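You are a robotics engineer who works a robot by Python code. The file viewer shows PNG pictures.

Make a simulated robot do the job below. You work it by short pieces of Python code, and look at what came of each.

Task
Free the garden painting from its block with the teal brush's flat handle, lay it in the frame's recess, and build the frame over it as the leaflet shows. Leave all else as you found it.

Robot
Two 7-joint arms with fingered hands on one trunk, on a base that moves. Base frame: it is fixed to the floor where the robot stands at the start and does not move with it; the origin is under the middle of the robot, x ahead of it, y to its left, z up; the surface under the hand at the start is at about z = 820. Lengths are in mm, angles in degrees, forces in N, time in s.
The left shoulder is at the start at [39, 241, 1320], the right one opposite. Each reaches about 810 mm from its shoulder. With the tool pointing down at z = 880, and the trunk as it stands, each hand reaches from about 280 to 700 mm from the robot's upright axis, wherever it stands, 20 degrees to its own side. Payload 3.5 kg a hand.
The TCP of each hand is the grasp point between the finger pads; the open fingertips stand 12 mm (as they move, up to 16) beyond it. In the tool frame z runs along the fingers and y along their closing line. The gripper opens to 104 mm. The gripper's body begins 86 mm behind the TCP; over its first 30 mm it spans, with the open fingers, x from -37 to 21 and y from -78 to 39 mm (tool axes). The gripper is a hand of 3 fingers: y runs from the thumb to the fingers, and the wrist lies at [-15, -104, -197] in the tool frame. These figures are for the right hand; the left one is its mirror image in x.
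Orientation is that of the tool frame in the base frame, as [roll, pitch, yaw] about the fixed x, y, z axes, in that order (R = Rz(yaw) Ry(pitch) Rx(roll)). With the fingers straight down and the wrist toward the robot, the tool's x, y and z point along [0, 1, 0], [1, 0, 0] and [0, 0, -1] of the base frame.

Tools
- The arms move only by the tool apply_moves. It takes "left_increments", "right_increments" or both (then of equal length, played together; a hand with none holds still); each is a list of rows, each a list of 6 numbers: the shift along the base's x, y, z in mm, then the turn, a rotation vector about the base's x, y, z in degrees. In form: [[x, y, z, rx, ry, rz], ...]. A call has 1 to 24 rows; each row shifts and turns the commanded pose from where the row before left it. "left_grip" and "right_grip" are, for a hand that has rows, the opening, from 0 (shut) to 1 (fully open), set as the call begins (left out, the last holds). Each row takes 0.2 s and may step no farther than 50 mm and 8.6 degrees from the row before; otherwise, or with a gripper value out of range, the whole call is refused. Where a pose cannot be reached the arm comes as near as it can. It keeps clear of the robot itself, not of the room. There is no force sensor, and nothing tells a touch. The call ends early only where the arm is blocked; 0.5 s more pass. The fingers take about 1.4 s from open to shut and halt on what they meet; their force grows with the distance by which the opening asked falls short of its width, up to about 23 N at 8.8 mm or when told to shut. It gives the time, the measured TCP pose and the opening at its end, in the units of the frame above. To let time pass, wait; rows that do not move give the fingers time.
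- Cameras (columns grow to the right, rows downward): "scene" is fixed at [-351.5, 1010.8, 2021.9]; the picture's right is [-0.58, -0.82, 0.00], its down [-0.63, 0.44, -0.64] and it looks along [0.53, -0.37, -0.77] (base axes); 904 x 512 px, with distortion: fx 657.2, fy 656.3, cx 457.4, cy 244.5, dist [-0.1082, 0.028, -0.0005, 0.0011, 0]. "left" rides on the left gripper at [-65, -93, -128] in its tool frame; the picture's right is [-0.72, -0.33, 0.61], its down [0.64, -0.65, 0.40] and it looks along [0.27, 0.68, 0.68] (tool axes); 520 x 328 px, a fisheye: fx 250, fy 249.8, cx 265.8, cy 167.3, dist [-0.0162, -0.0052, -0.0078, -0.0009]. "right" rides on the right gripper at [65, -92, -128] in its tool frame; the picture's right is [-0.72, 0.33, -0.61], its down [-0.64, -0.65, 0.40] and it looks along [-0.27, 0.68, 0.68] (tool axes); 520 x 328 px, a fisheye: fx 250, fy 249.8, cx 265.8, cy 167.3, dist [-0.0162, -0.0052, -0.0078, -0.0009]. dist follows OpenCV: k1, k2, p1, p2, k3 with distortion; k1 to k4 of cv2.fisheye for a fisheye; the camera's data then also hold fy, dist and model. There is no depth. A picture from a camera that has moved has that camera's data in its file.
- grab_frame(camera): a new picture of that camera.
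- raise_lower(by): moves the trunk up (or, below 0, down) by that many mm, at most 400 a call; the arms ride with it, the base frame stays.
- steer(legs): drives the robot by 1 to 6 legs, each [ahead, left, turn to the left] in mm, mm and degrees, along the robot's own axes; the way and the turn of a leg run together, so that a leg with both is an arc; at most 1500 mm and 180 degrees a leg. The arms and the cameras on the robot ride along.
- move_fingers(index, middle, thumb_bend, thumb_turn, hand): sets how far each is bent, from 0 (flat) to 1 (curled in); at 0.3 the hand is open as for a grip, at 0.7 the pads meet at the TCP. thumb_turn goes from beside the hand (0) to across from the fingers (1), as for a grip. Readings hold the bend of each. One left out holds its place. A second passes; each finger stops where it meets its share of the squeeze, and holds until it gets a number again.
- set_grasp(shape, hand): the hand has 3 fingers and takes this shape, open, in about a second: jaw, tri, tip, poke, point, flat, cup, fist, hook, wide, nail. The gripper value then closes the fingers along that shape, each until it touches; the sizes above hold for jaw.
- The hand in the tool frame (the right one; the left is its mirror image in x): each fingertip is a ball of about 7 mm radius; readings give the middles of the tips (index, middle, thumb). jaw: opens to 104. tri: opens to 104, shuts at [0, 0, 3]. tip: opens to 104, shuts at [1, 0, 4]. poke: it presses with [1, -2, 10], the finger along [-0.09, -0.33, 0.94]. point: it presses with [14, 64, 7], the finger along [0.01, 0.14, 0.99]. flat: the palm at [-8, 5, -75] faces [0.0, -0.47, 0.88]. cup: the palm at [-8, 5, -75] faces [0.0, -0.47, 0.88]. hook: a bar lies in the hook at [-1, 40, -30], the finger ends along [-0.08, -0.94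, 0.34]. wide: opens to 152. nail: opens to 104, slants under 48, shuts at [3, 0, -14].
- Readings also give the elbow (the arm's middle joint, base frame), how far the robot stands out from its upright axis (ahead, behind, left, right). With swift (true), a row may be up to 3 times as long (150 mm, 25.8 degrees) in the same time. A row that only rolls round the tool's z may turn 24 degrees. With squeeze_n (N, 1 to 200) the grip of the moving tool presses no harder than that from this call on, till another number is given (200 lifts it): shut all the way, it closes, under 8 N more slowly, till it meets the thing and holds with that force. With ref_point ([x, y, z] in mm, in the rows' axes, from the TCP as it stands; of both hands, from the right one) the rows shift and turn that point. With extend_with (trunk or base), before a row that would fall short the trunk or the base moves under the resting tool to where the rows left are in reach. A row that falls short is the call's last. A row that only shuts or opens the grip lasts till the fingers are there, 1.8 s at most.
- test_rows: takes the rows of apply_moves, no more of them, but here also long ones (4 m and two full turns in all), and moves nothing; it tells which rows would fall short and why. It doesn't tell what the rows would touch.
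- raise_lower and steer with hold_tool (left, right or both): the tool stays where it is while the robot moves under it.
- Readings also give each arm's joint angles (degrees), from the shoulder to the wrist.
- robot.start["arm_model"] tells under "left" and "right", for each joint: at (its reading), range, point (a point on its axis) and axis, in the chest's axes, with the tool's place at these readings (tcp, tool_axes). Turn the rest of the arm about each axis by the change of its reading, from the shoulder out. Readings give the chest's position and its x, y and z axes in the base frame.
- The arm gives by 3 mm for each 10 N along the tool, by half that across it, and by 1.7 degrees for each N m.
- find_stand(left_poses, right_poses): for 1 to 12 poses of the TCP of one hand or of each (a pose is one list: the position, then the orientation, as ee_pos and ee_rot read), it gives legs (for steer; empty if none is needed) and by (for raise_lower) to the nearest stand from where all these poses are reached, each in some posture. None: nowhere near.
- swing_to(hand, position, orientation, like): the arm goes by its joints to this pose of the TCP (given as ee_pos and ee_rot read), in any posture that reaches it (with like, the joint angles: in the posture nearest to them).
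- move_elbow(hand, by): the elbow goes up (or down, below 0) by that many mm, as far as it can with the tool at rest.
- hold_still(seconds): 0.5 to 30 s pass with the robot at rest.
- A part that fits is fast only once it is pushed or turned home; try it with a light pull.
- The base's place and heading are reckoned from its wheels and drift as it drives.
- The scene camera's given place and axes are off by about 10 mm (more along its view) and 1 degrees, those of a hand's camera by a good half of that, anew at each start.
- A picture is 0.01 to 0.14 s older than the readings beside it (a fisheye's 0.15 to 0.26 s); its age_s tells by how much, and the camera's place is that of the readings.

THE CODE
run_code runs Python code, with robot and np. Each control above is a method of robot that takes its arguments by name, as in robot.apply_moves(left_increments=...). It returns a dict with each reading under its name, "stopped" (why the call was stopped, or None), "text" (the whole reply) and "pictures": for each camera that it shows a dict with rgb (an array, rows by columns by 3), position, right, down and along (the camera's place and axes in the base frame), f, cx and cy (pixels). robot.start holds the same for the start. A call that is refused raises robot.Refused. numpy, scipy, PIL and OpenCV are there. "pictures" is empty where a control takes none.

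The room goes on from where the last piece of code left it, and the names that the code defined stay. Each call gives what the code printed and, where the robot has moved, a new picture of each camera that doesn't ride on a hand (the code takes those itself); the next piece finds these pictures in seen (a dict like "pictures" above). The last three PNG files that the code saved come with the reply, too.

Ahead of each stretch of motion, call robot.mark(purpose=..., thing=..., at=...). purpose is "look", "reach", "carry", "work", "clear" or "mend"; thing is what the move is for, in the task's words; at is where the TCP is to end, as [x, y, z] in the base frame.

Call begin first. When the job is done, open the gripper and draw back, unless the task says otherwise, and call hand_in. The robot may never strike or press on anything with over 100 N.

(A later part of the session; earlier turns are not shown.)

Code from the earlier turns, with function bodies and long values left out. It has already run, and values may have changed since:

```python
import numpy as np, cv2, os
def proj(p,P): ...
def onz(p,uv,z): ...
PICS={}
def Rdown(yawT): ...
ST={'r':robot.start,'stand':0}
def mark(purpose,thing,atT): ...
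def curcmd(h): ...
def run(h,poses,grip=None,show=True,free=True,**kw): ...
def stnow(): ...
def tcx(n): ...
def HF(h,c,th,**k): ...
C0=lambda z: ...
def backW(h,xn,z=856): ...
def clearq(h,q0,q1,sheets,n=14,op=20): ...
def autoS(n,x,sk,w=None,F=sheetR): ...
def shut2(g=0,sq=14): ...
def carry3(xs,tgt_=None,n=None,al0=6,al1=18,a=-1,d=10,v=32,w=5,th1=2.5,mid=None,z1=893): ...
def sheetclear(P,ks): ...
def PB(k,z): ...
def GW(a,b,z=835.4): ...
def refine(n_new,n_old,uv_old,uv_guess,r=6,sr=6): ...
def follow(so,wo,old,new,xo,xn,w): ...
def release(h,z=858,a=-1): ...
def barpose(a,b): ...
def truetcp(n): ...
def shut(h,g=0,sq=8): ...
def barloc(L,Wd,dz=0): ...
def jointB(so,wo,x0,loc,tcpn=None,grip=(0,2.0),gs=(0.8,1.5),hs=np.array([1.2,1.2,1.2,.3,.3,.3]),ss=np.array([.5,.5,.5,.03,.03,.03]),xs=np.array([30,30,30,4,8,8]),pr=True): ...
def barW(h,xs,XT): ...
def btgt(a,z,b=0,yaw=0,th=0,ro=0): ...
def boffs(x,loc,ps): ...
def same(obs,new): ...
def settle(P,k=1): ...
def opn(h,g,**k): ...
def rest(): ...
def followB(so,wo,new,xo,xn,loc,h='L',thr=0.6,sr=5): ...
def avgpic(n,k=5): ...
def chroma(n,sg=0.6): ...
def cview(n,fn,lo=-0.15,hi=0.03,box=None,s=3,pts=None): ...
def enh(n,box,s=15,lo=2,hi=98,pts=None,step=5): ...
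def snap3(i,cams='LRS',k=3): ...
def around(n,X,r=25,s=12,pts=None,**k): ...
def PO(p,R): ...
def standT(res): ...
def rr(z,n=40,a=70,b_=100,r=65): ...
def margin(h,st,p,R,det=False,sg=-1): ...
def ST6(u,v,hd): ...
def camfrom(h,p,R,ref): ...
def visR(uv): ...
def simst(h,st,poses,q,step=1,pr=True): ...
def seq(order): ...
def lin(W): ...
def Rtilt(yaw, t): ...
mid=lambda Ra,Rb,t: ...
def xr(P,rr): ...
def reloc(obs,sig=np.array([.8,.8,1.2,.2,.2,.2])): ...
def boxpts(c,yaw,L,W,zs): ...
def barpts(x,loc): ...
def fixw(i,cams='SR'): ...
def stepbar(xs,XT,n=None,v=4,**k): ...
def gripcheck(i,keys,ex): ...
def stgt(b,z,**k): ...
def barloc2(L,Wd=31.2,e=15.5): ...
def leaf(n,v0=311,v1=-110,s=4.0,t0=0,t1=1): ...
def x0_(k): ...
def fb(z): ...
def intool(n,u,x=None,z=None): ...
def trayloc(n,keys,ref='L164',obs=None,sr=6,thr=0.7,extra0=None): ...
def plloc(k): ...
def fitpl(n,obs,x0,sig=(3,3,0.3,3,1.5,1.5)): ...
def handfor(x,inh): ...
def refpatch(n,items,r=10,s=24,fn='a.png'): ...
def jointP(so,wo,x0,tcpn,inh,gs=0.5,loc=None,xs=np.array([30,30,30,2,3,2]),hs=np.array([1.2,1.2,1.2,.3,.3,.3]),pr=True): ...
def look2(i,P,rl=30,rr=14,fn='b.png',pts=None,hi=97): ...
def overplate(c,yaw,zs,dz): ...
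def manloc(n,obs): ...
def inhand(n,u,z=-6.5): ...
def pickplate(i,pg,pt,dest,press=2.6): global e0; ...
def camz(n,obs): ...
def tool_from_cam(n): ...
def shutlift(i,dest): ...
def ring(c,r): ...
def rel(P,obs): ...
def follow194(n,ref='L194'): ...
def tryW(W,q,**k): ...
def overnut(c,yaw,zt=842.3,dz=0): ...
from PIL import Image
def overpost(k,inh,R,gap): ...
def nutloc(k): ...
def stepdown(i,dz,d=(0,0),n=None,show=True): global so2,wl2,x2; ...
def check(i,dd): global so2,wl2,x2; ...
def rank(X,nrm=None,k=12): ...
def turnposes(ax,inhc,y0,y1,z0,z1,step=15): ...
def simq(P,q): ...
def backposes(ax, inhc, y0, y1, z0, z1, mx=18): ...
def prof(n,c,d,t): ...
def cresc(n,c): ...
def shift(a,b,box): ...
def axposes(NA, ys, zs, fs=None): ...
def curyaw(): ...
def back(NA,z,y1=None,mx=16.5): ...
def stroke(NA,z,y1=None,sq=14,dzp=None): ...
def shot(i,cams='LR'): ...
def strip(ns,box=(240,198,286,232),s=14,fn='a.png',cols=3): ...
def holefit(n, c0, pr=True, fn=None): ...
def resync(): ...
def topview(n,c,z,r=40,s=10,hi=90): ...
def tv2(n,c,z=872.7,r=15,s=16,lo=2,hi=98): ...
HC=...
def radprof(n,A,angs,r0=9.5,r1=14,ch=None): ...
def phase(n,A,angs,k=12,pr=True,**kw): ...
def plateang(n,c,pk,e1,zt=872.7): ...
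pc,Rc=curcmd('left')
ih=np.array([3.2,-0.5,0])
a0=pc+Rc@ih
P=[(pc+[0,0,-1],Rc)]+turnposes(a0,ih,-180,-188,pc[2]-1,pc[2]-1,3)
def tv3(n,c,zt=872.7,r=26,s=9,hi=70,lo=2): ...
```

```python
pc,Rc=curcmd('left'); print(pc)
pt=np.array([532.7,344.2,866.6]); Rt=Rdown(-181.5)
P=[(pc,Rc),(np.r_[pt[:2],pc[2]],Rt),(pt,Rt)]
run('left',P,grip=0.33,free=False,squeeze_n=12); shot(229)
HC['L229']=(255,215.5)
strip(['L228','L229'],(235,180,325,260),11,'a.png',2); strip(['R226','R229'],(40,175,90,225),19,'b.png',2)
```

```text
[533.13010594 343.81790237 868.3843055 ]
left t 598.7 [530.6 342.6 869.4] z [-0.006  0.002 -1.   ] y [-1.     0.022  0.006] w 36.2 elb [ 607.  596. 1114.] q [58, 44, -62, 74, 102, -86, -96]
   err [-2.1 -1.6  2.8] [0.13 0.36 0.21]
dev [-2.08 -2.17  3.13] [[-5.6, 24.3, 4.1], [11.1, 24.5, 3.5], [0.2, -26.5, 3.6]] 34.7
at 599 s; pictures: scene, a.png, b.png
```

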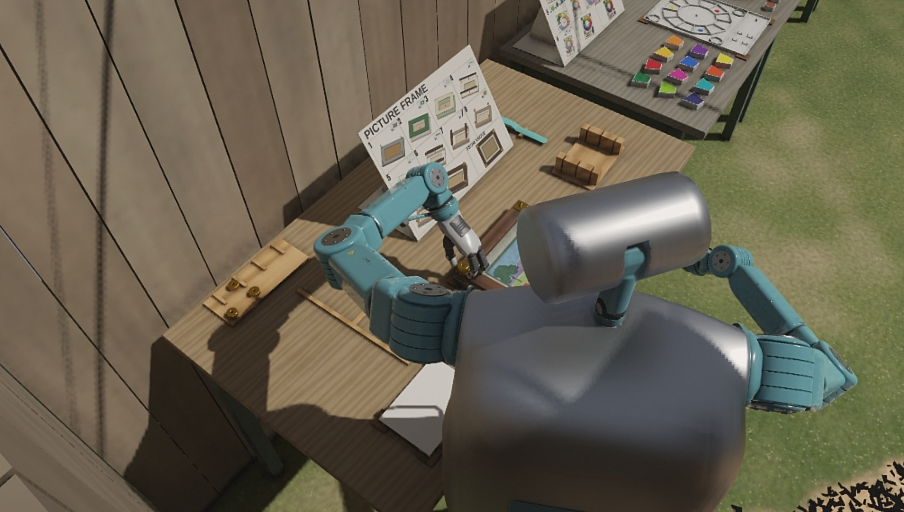

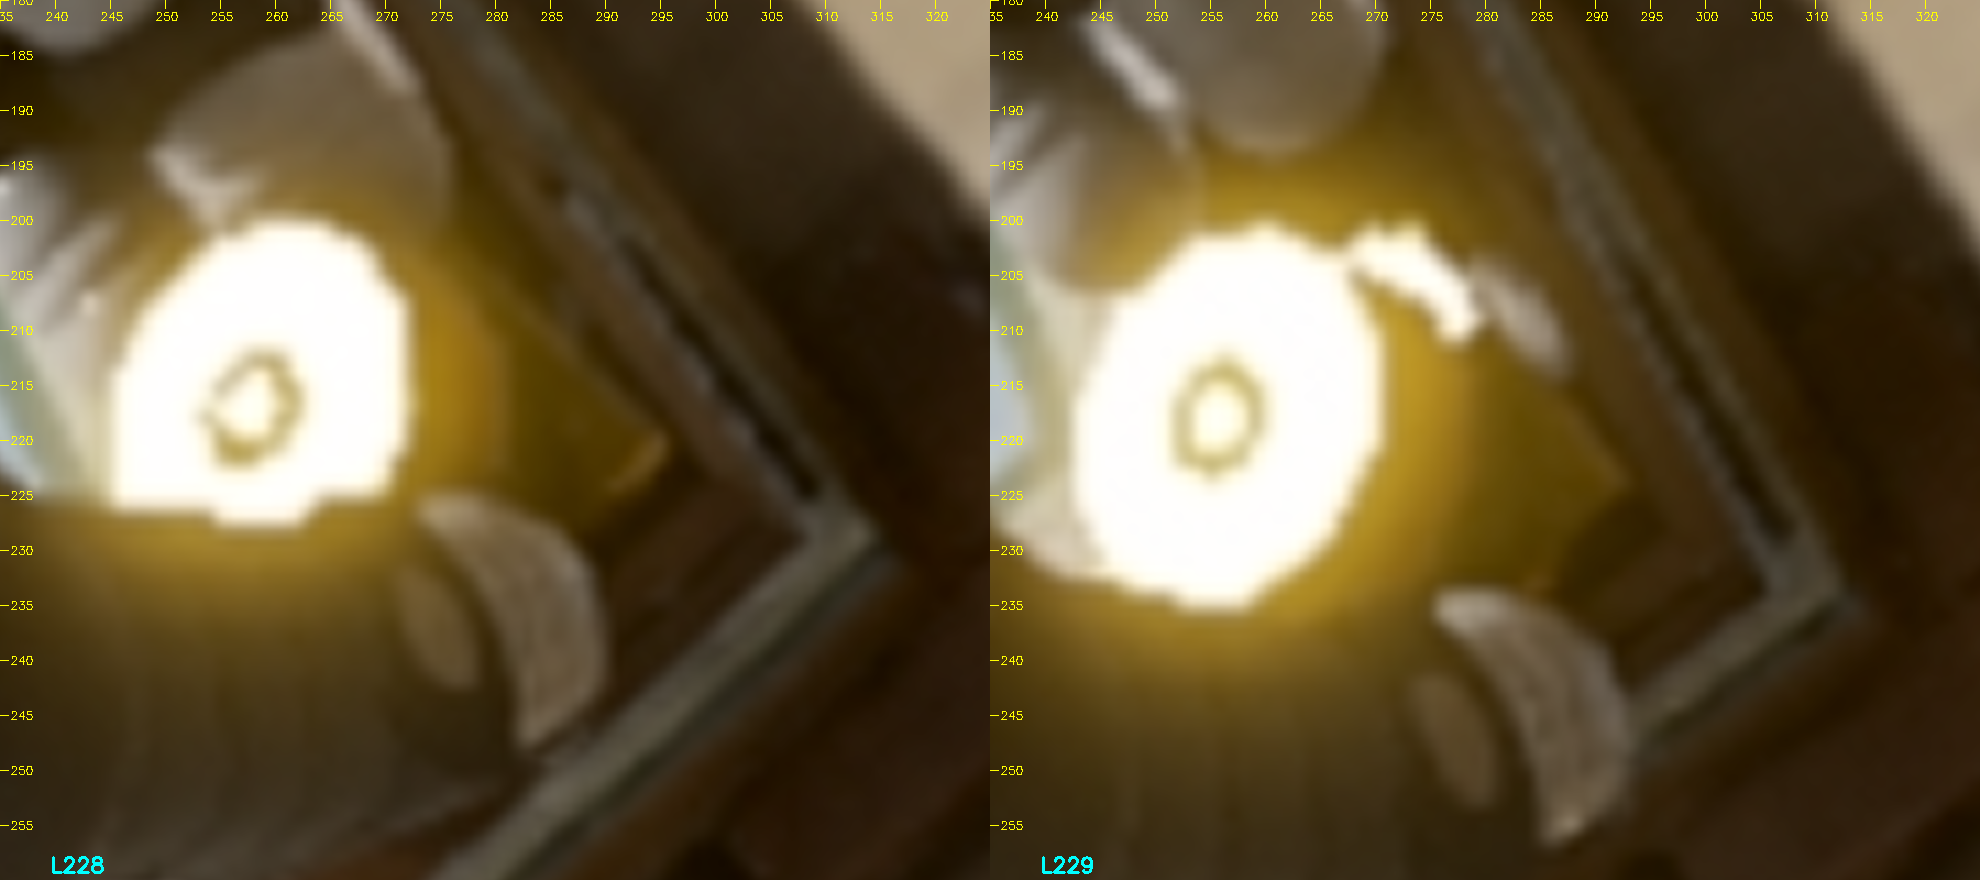

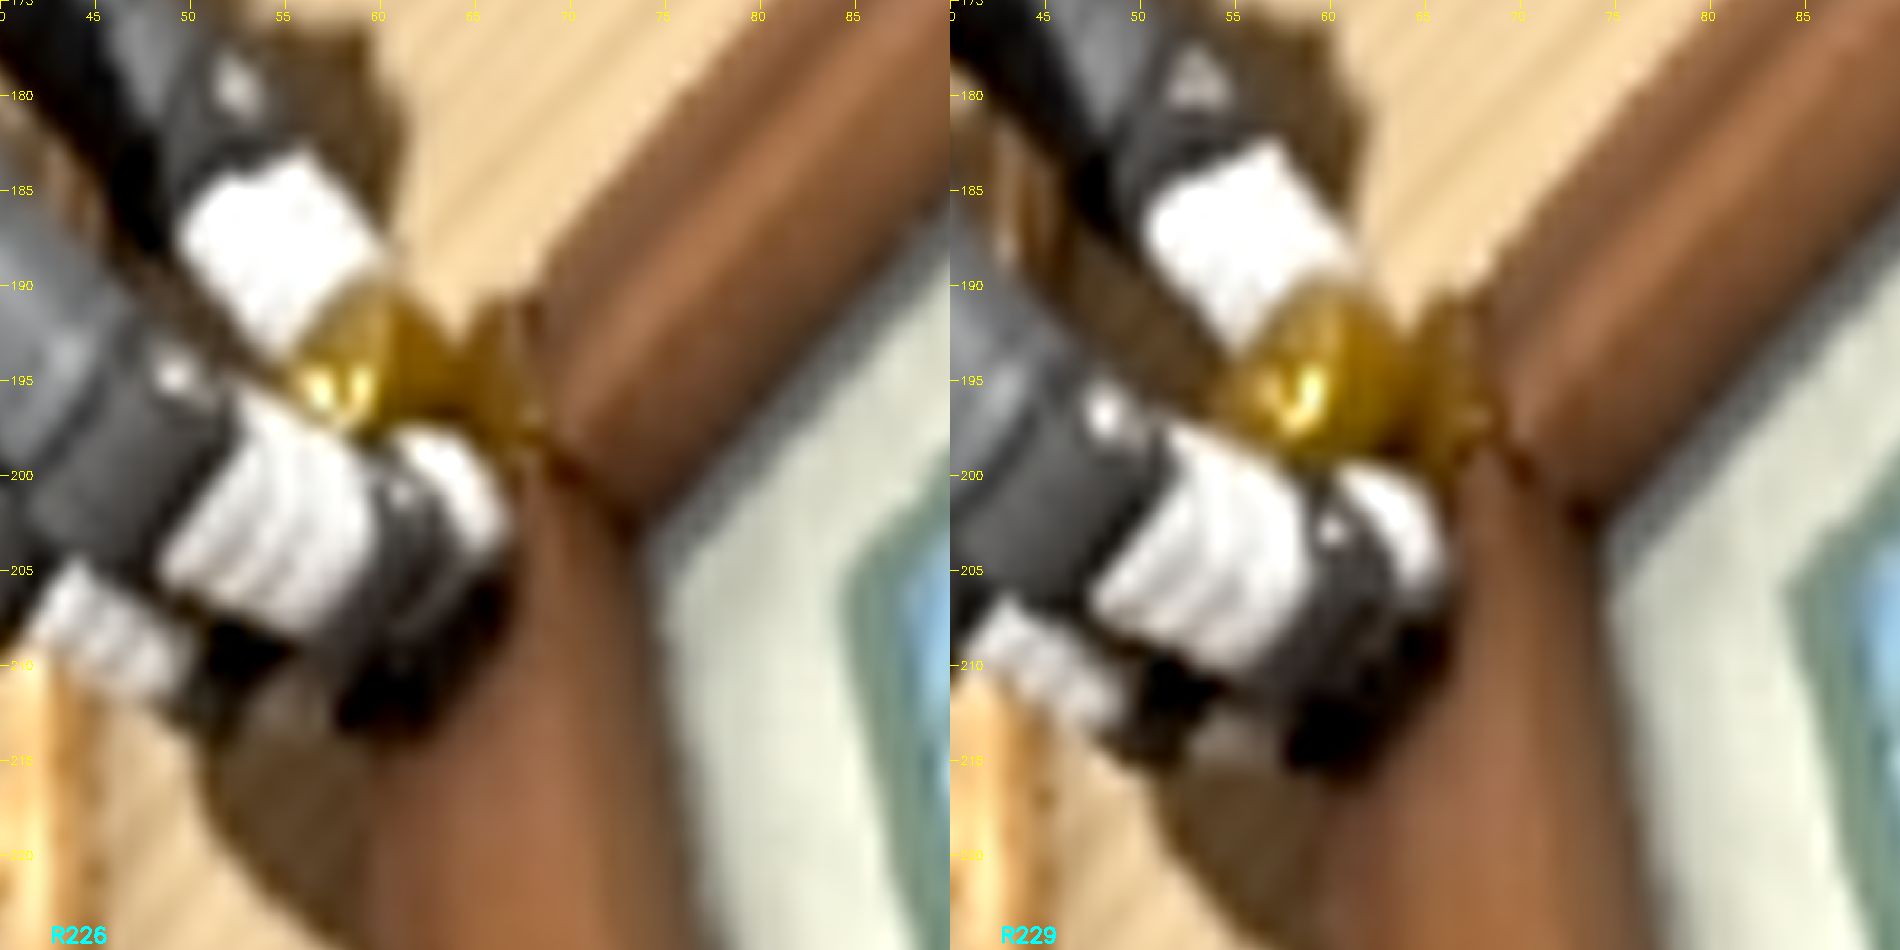

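```python
r=opn('left',0.19); shot(230)
HC['L229']=(255.7,217.7)
strip(['L229','L230'],(235,180,325,260),11,'a.png',2); strip(['R229','R230'],(40,175,90,225),19,'b.png',2)
```

```text
left t 600.7 [531.4 343.5 868.2] z [-0.002 -0.    -1.   ] y [-1.     0.02   0.002] w 20.3 elb [ 606.  604. 1111.] q [58, 44, -62, 74, 102, -86, -96]
  tips [[-5.9, 13.0, 2.4], [11.1, 16.7, 2.9], [-1.2, -13.7, 2.0]]
dev [-1.27 -0.97  1.94] [[-5.7, 14.0, 2.6], [11.1, 16.7, 2.9], [-1.1, -14.2, 2.1]] 21.4
at 601 s; pictures: scene, a.png, b.png
```

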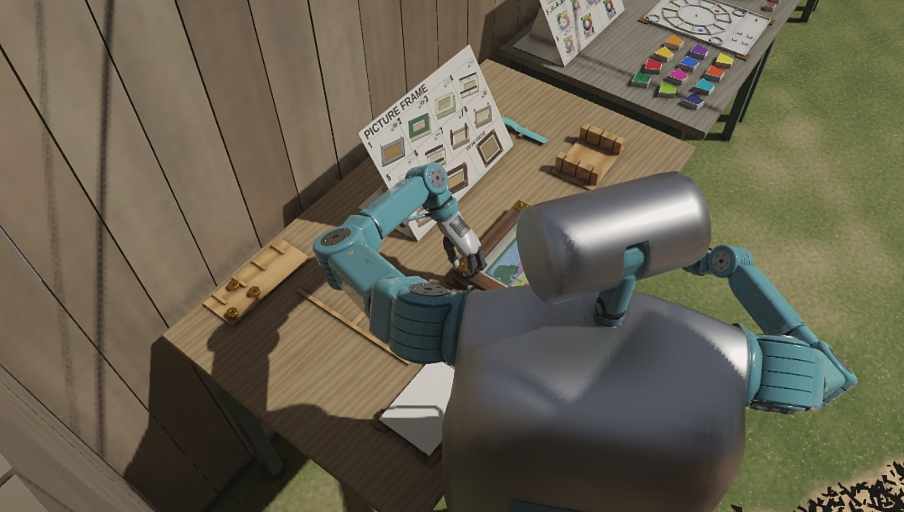

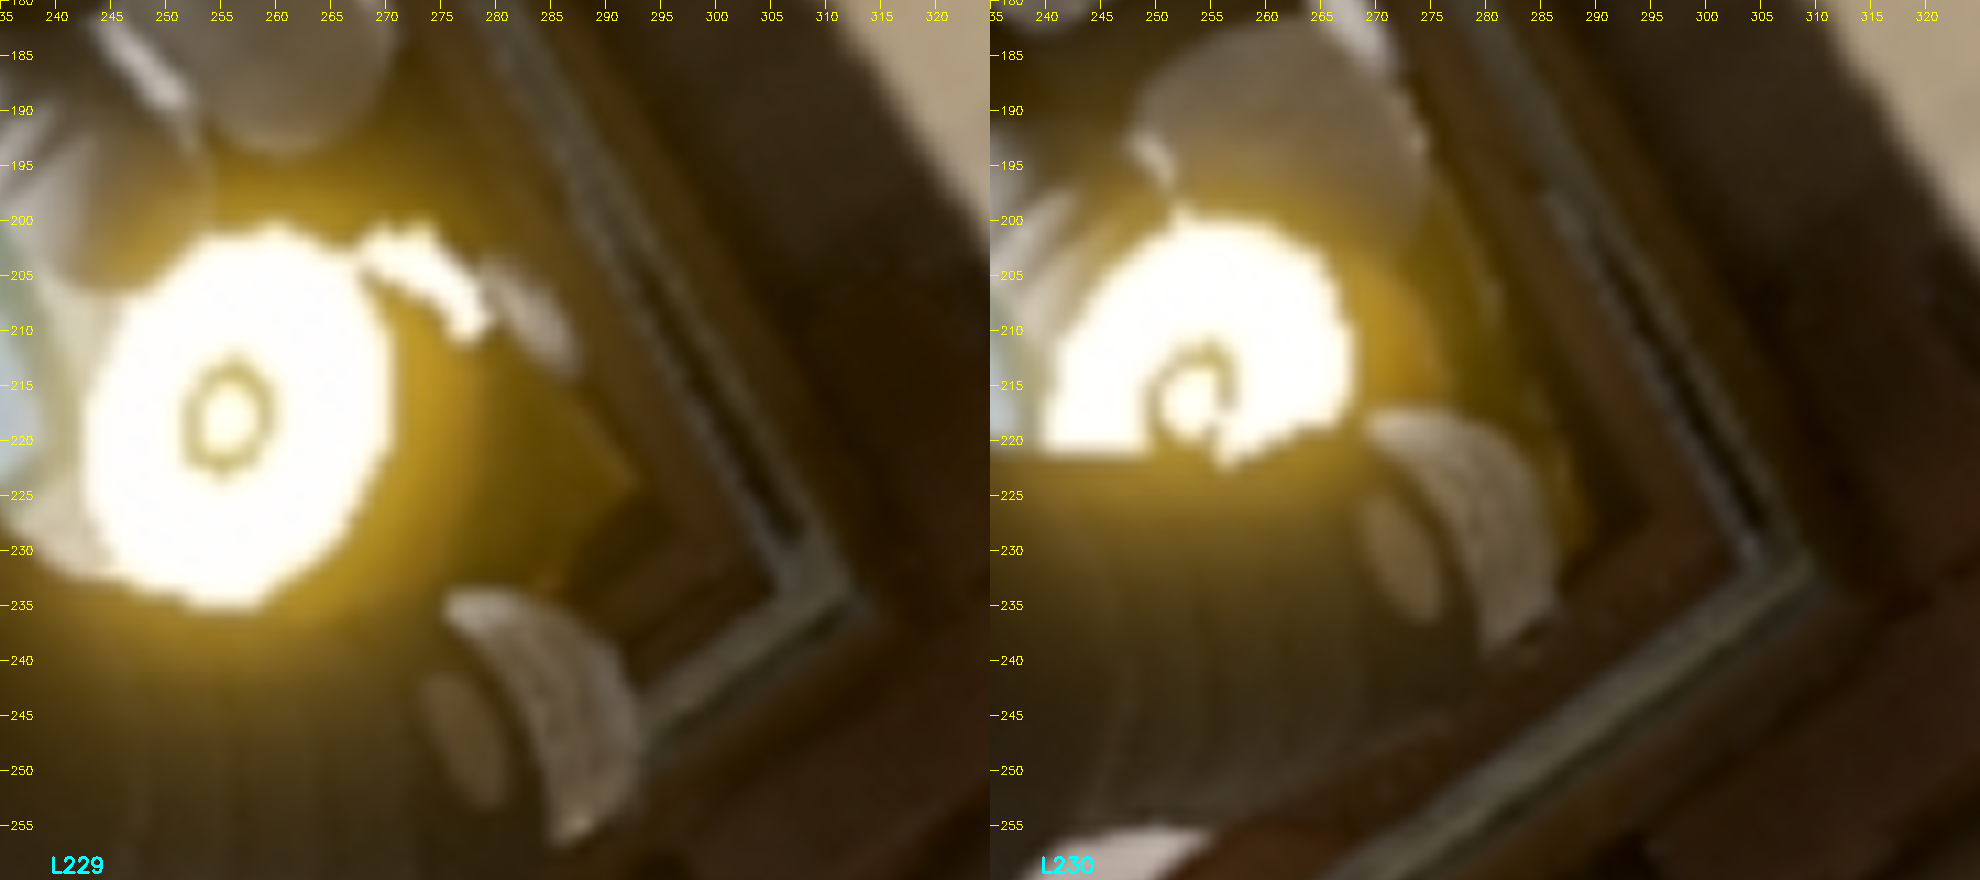

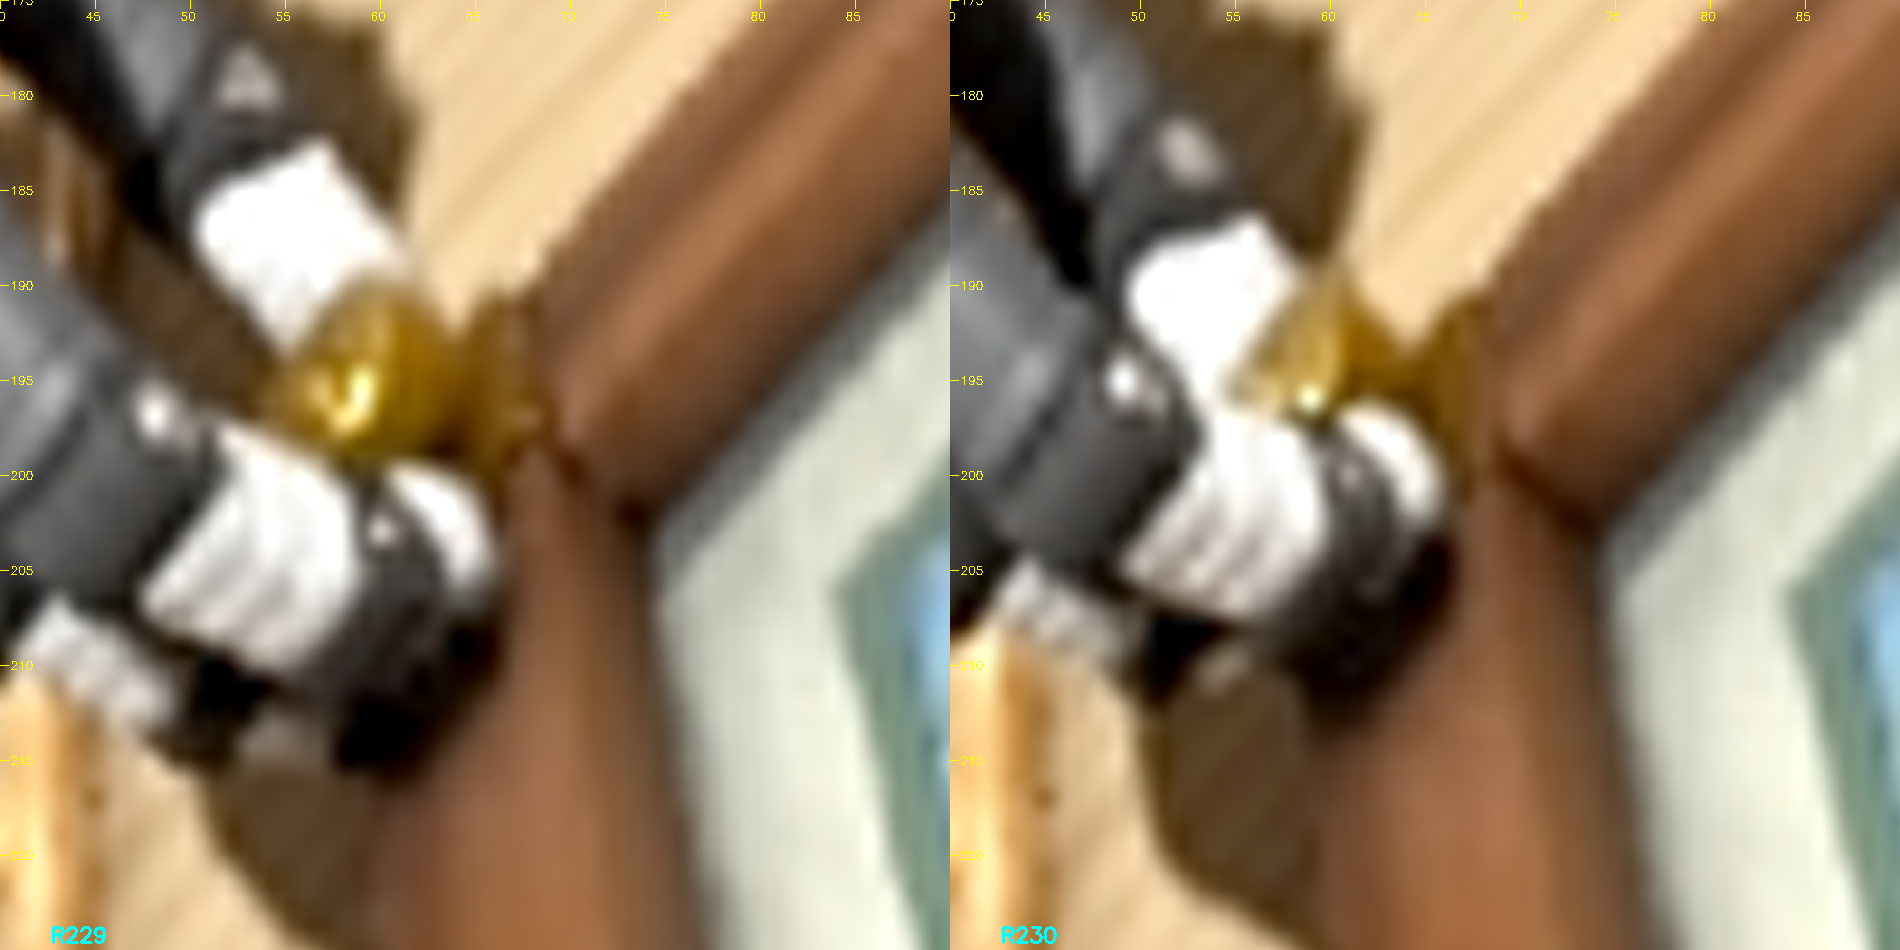

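```python
HC['L230']=(253.4,216.2)
plateang('L230',HC['L230'],(289.9,228.5),(277.5,198.5))
Image.fromarray(np.hstack([tv3(n,HC[n]) for n in ['L218','L229','L230']]+[tv3('L214',HC['L214'],zt=876,hi=95)])).save('a.png')
```

```text
L230 axis [-2.6  0.6  0. ] corner r 20.8 ang -5.8 edge -4.8
at 601 s; pictures: a.png
```

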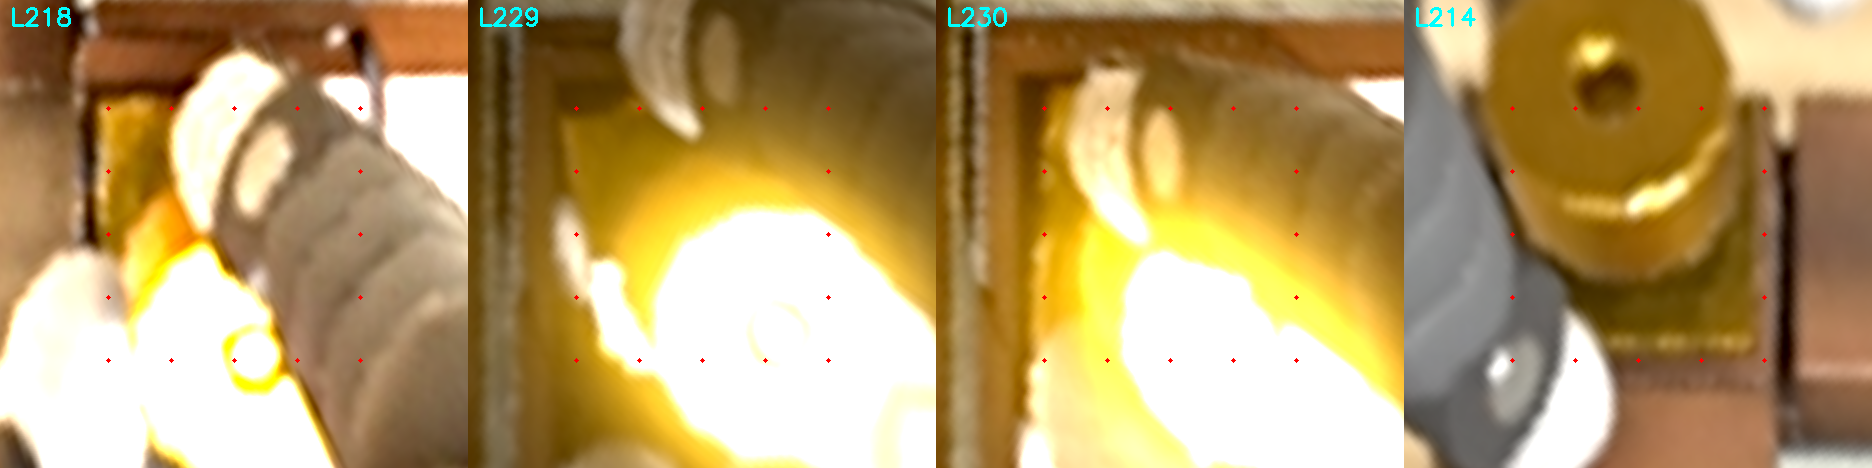

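```python
pc,Rc=curcmd('left'); ih=np.array([4.0,0.5,0]); a0=pc+Rc@ih
P=turnposes(a0,ih,-181.5,-176,pc[2],pc[2],3)
run('left',P,free=False); shot(231)
HC['L231']=(253.4,216.2)
strip(['L230','L231'],(235,180,325,260),11,'a.png',2)
Image.fromarray(np.hstack([tv3(n,HC[n]) for n in ['L230','L231']])).save('b.png')
```

```text
left t 602.0 [530.9 344.4 868.6] z [-0.001  0.004 -1.   ] y [-0.997 -0.073  0.001] w 18.9 elb [ 607.  612. 1114.] q [57, 46, -61, 76, 102, -82, -91]
   err [-1.5  0.2  2. ] [0.22 0.05 0.18]
dev [-1.82 -0.16  2.06] [[-5.7, 14.0, 2.6], [11.3, 16.2, 3.1], [0.4, -16.1, 2.6]] 19.9
at 603 s; pictures: scene, a.png, b.png
```

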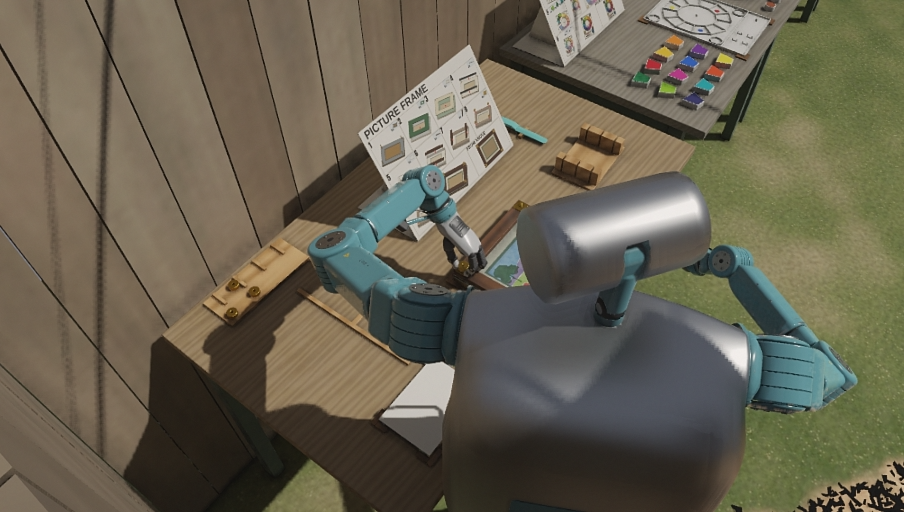

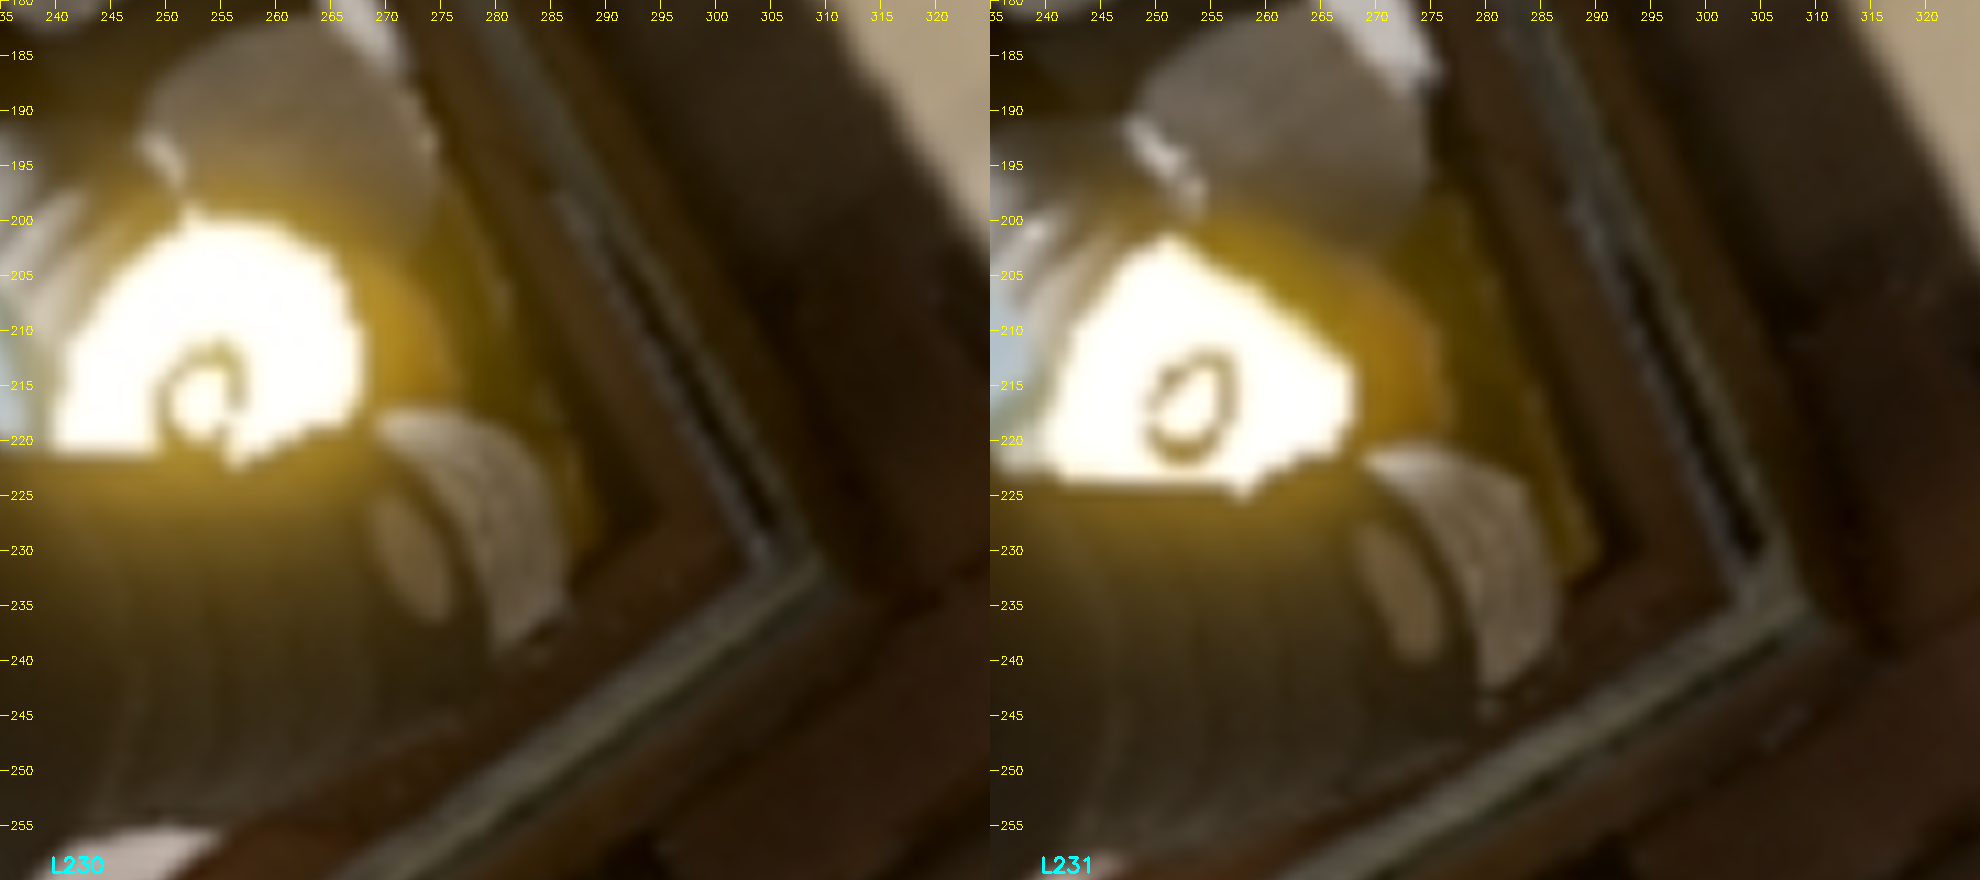

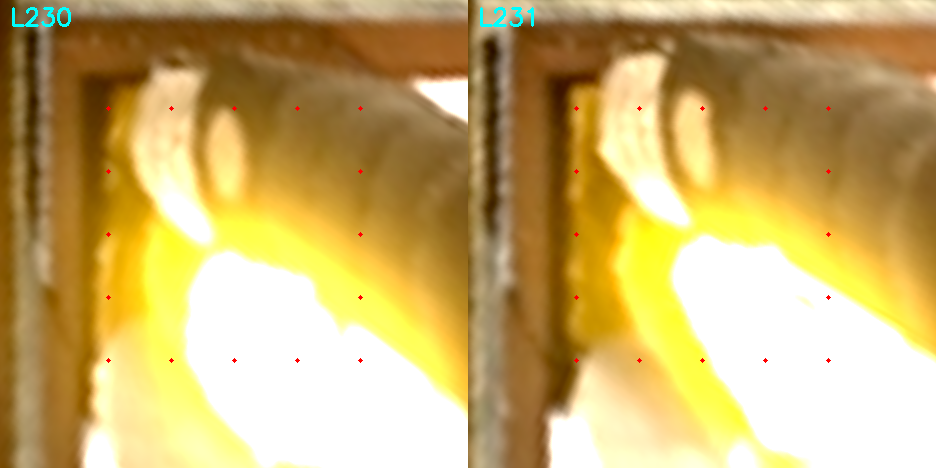

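```python
inhc=np.array([5.0,0.2,0])
def back2(NA,z,pre=[],y1=None,mx=16.5,grip=0.33):
    pc,Rc=curcmd('left'); y0=curyaw(); y1=NA['ya'] if y1 is None else y1
    pe,Re=axposes(NA,[y1],[z])[0]; pe=pe-BIAS; c=np.r_[(np.array(NA['ax0'])+np.array(NA['ax1']))[:2]/2-BIAS[:2],pe[2]]
    mid=abs(y1-y0)-26; n=int(np.ceil(mid/mx)); w=np.ones(n); w[0]=w[-1]=0.8; w=w/w.sum()*mid
    p0=pc+pre[-1] if len(pre) else pc
    ys=y0+np.cumsum(np.r_[5,8,w,8,5]); ps=[(p0+c)/2,c]+[c]*n+[(pe+c)/2,pe]
    P=([(pc+x,Rc) for x in pre] if len(pre) else [(pc,Rc)])+[(p.copy(),Rdown(y)) for p,y in zip(ps,ys)]
    qe,m=simst('left',stnow(),P,ST['r']['left_joint angles'],pr=False); assert m[0]>4 and m[3]>120,m
    mark('reach','nut',pe); return run('left',P,grip=grip,free=False)
BIAS=np.array([-1.2,-1.0,-0.3])
NA=dict(ax0=np.array([532.7,339.4]),ax1=np.array([532.3,341.0]),ya=-22,yb=-209,dz=-0.8)
back2(NA,875.0,pre=[np.array([0,0,3.]),np.array([0,0,7.])]); shot(232)
strip(['L214','L232'],(235,180,325,260),11,'a.png',2)
```

```text
left t 605.9 [531.3 336.  875.7] z [ 0.    -0.002 -1.   ] y [ 0.93  -0.366  0.001] w 34.5 elb [ 563.  636. 1033.] q [36, 38, -51, 116, 10, -105, 90]
   err [-0.5  0.1  0.4] [-0.12 -0.01  0.5 ]
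dev [-0.85 -0.03  0.32] [[-6.4, 23.8, 3.9], [11.3, 23.5, 4.2], [0.2, -24.8, 3.5]] 34.5
at 606 s; pictures: scene, a.png
```

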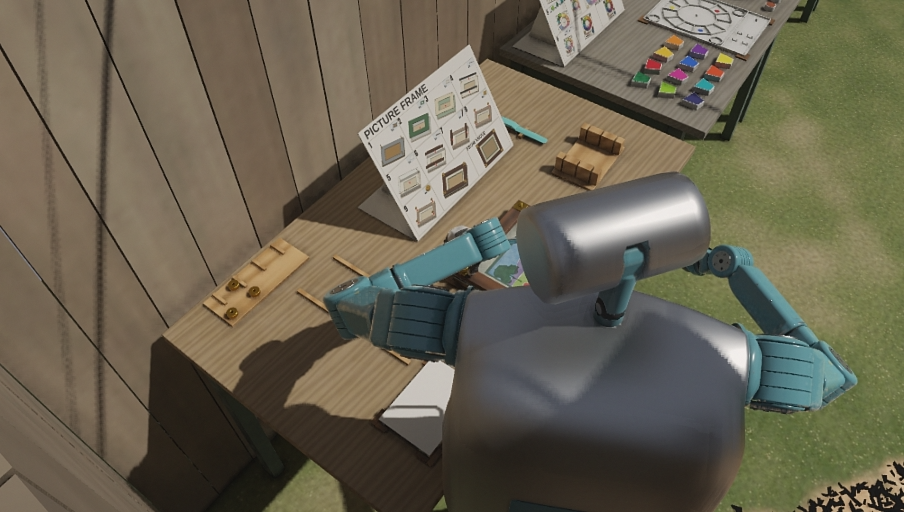

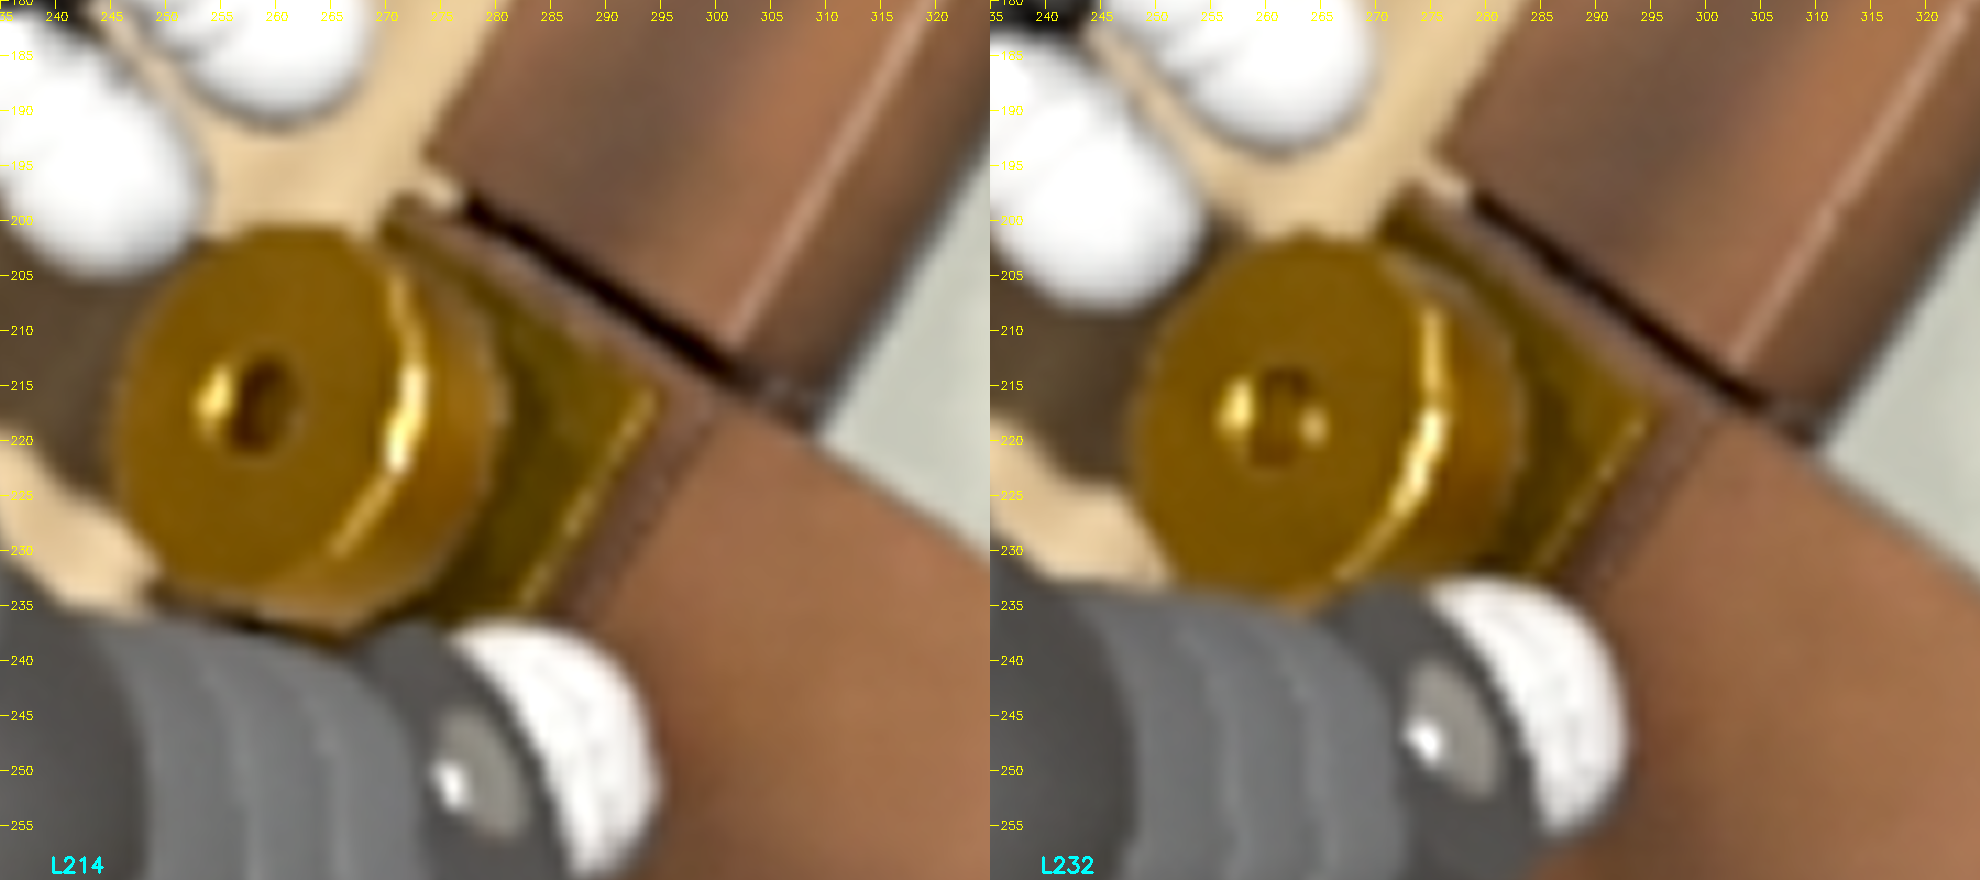

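```python
for z in(1,2,3): print(inhand('L232',(261.6,217.9),z).round(1))
def stroke2(NA,z,y1=None,sq=14,corr=(0,0,0)):
    pc,Rc=curcmd('left'); y0=curyaw(); y1=NA['yb'] if y1 is None else y1
    n=int(np.ceil(abs(y1-y0)/8.3)); ys=np.linspace(y0,y1,n+1)[1:]; zs=z-1.0*(y0-ys)/360
    P=[(pc,Rc)]+[(p-BIAS,R) for p,R in axposes(NA,ys,zs)]
    qe,m=simst('left',stnow(),P,ST['r']['left_joint angles'],pr=False); assert m[0]>4 and m[3]>120,m
    mark('work','nut',P[-1][0]); run('left',P,grip=0,free=False,squeeze_n=sq); return zs[-1]
BIAS=np.array([-0.7,0,0.3]); print(curcmd('left')[0],axposes(NA,[-22],[875.6])[0][0]-BIAS)
```

```text
[ 2.7 -1.2  1. ]
[ 3.2 -0.5  2. ]
[3.8 0.2 3. ]
[531.84153026 335.83900205 875.3       ] [531.34153026 334.83900205 875.3       ]
at 606 s; pictures: none, as the robot has not moved
```

```python
def stroke2(NA,z,y1=None,sq=14):
    y0=curyaw(); y1=NA['yb'] if y1 is None else y1
    n=int(np.ceil(abs(y1-y0)/8.3)); ys=np.linspace(y0,y1,n+1); zs=z-1.0*(y0-ys)/360
    P=[(p-BIAS,R) for p,R in axposes(NA,ys,zs)]
    qe,m=simst('left',stnow(),P,ST['r']['left_joint angles'],pr=False); assert m[0]>4 and m[3]>120,m
    mark('work','nut',P[-1][0]); r=run('left',P,grip=0,free=False,squeeze_n=sq); return zs[-1]
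zn=stroke2(NA,874.5); shot(233)
strip(['L218','L219','L233']); strip(['L218','L233'],(240,185,330,265),11,'b.png',2)
```

```text
left t 611.6 [535.7 344.8 872.2] z [-0.003 -0.008 -1.   ] y [-0.88   0.474 -0.001] w 17.2 elb [ 590.  559. 1122.] q [65, 37, -69, 65, 100, -100, -119]
   err [ 0.1 -0.5 -0.7] [-0.45  0.17  0.7 ]
dev [-0.21 -0.49 -0.62] [[-5.6, 11.3, 3.4], [11.2, 16.7, 3.4], [-1.4, -14.8, 2.2]] 17.4
at 612 s; pictures: scene, a.png, b.png
```

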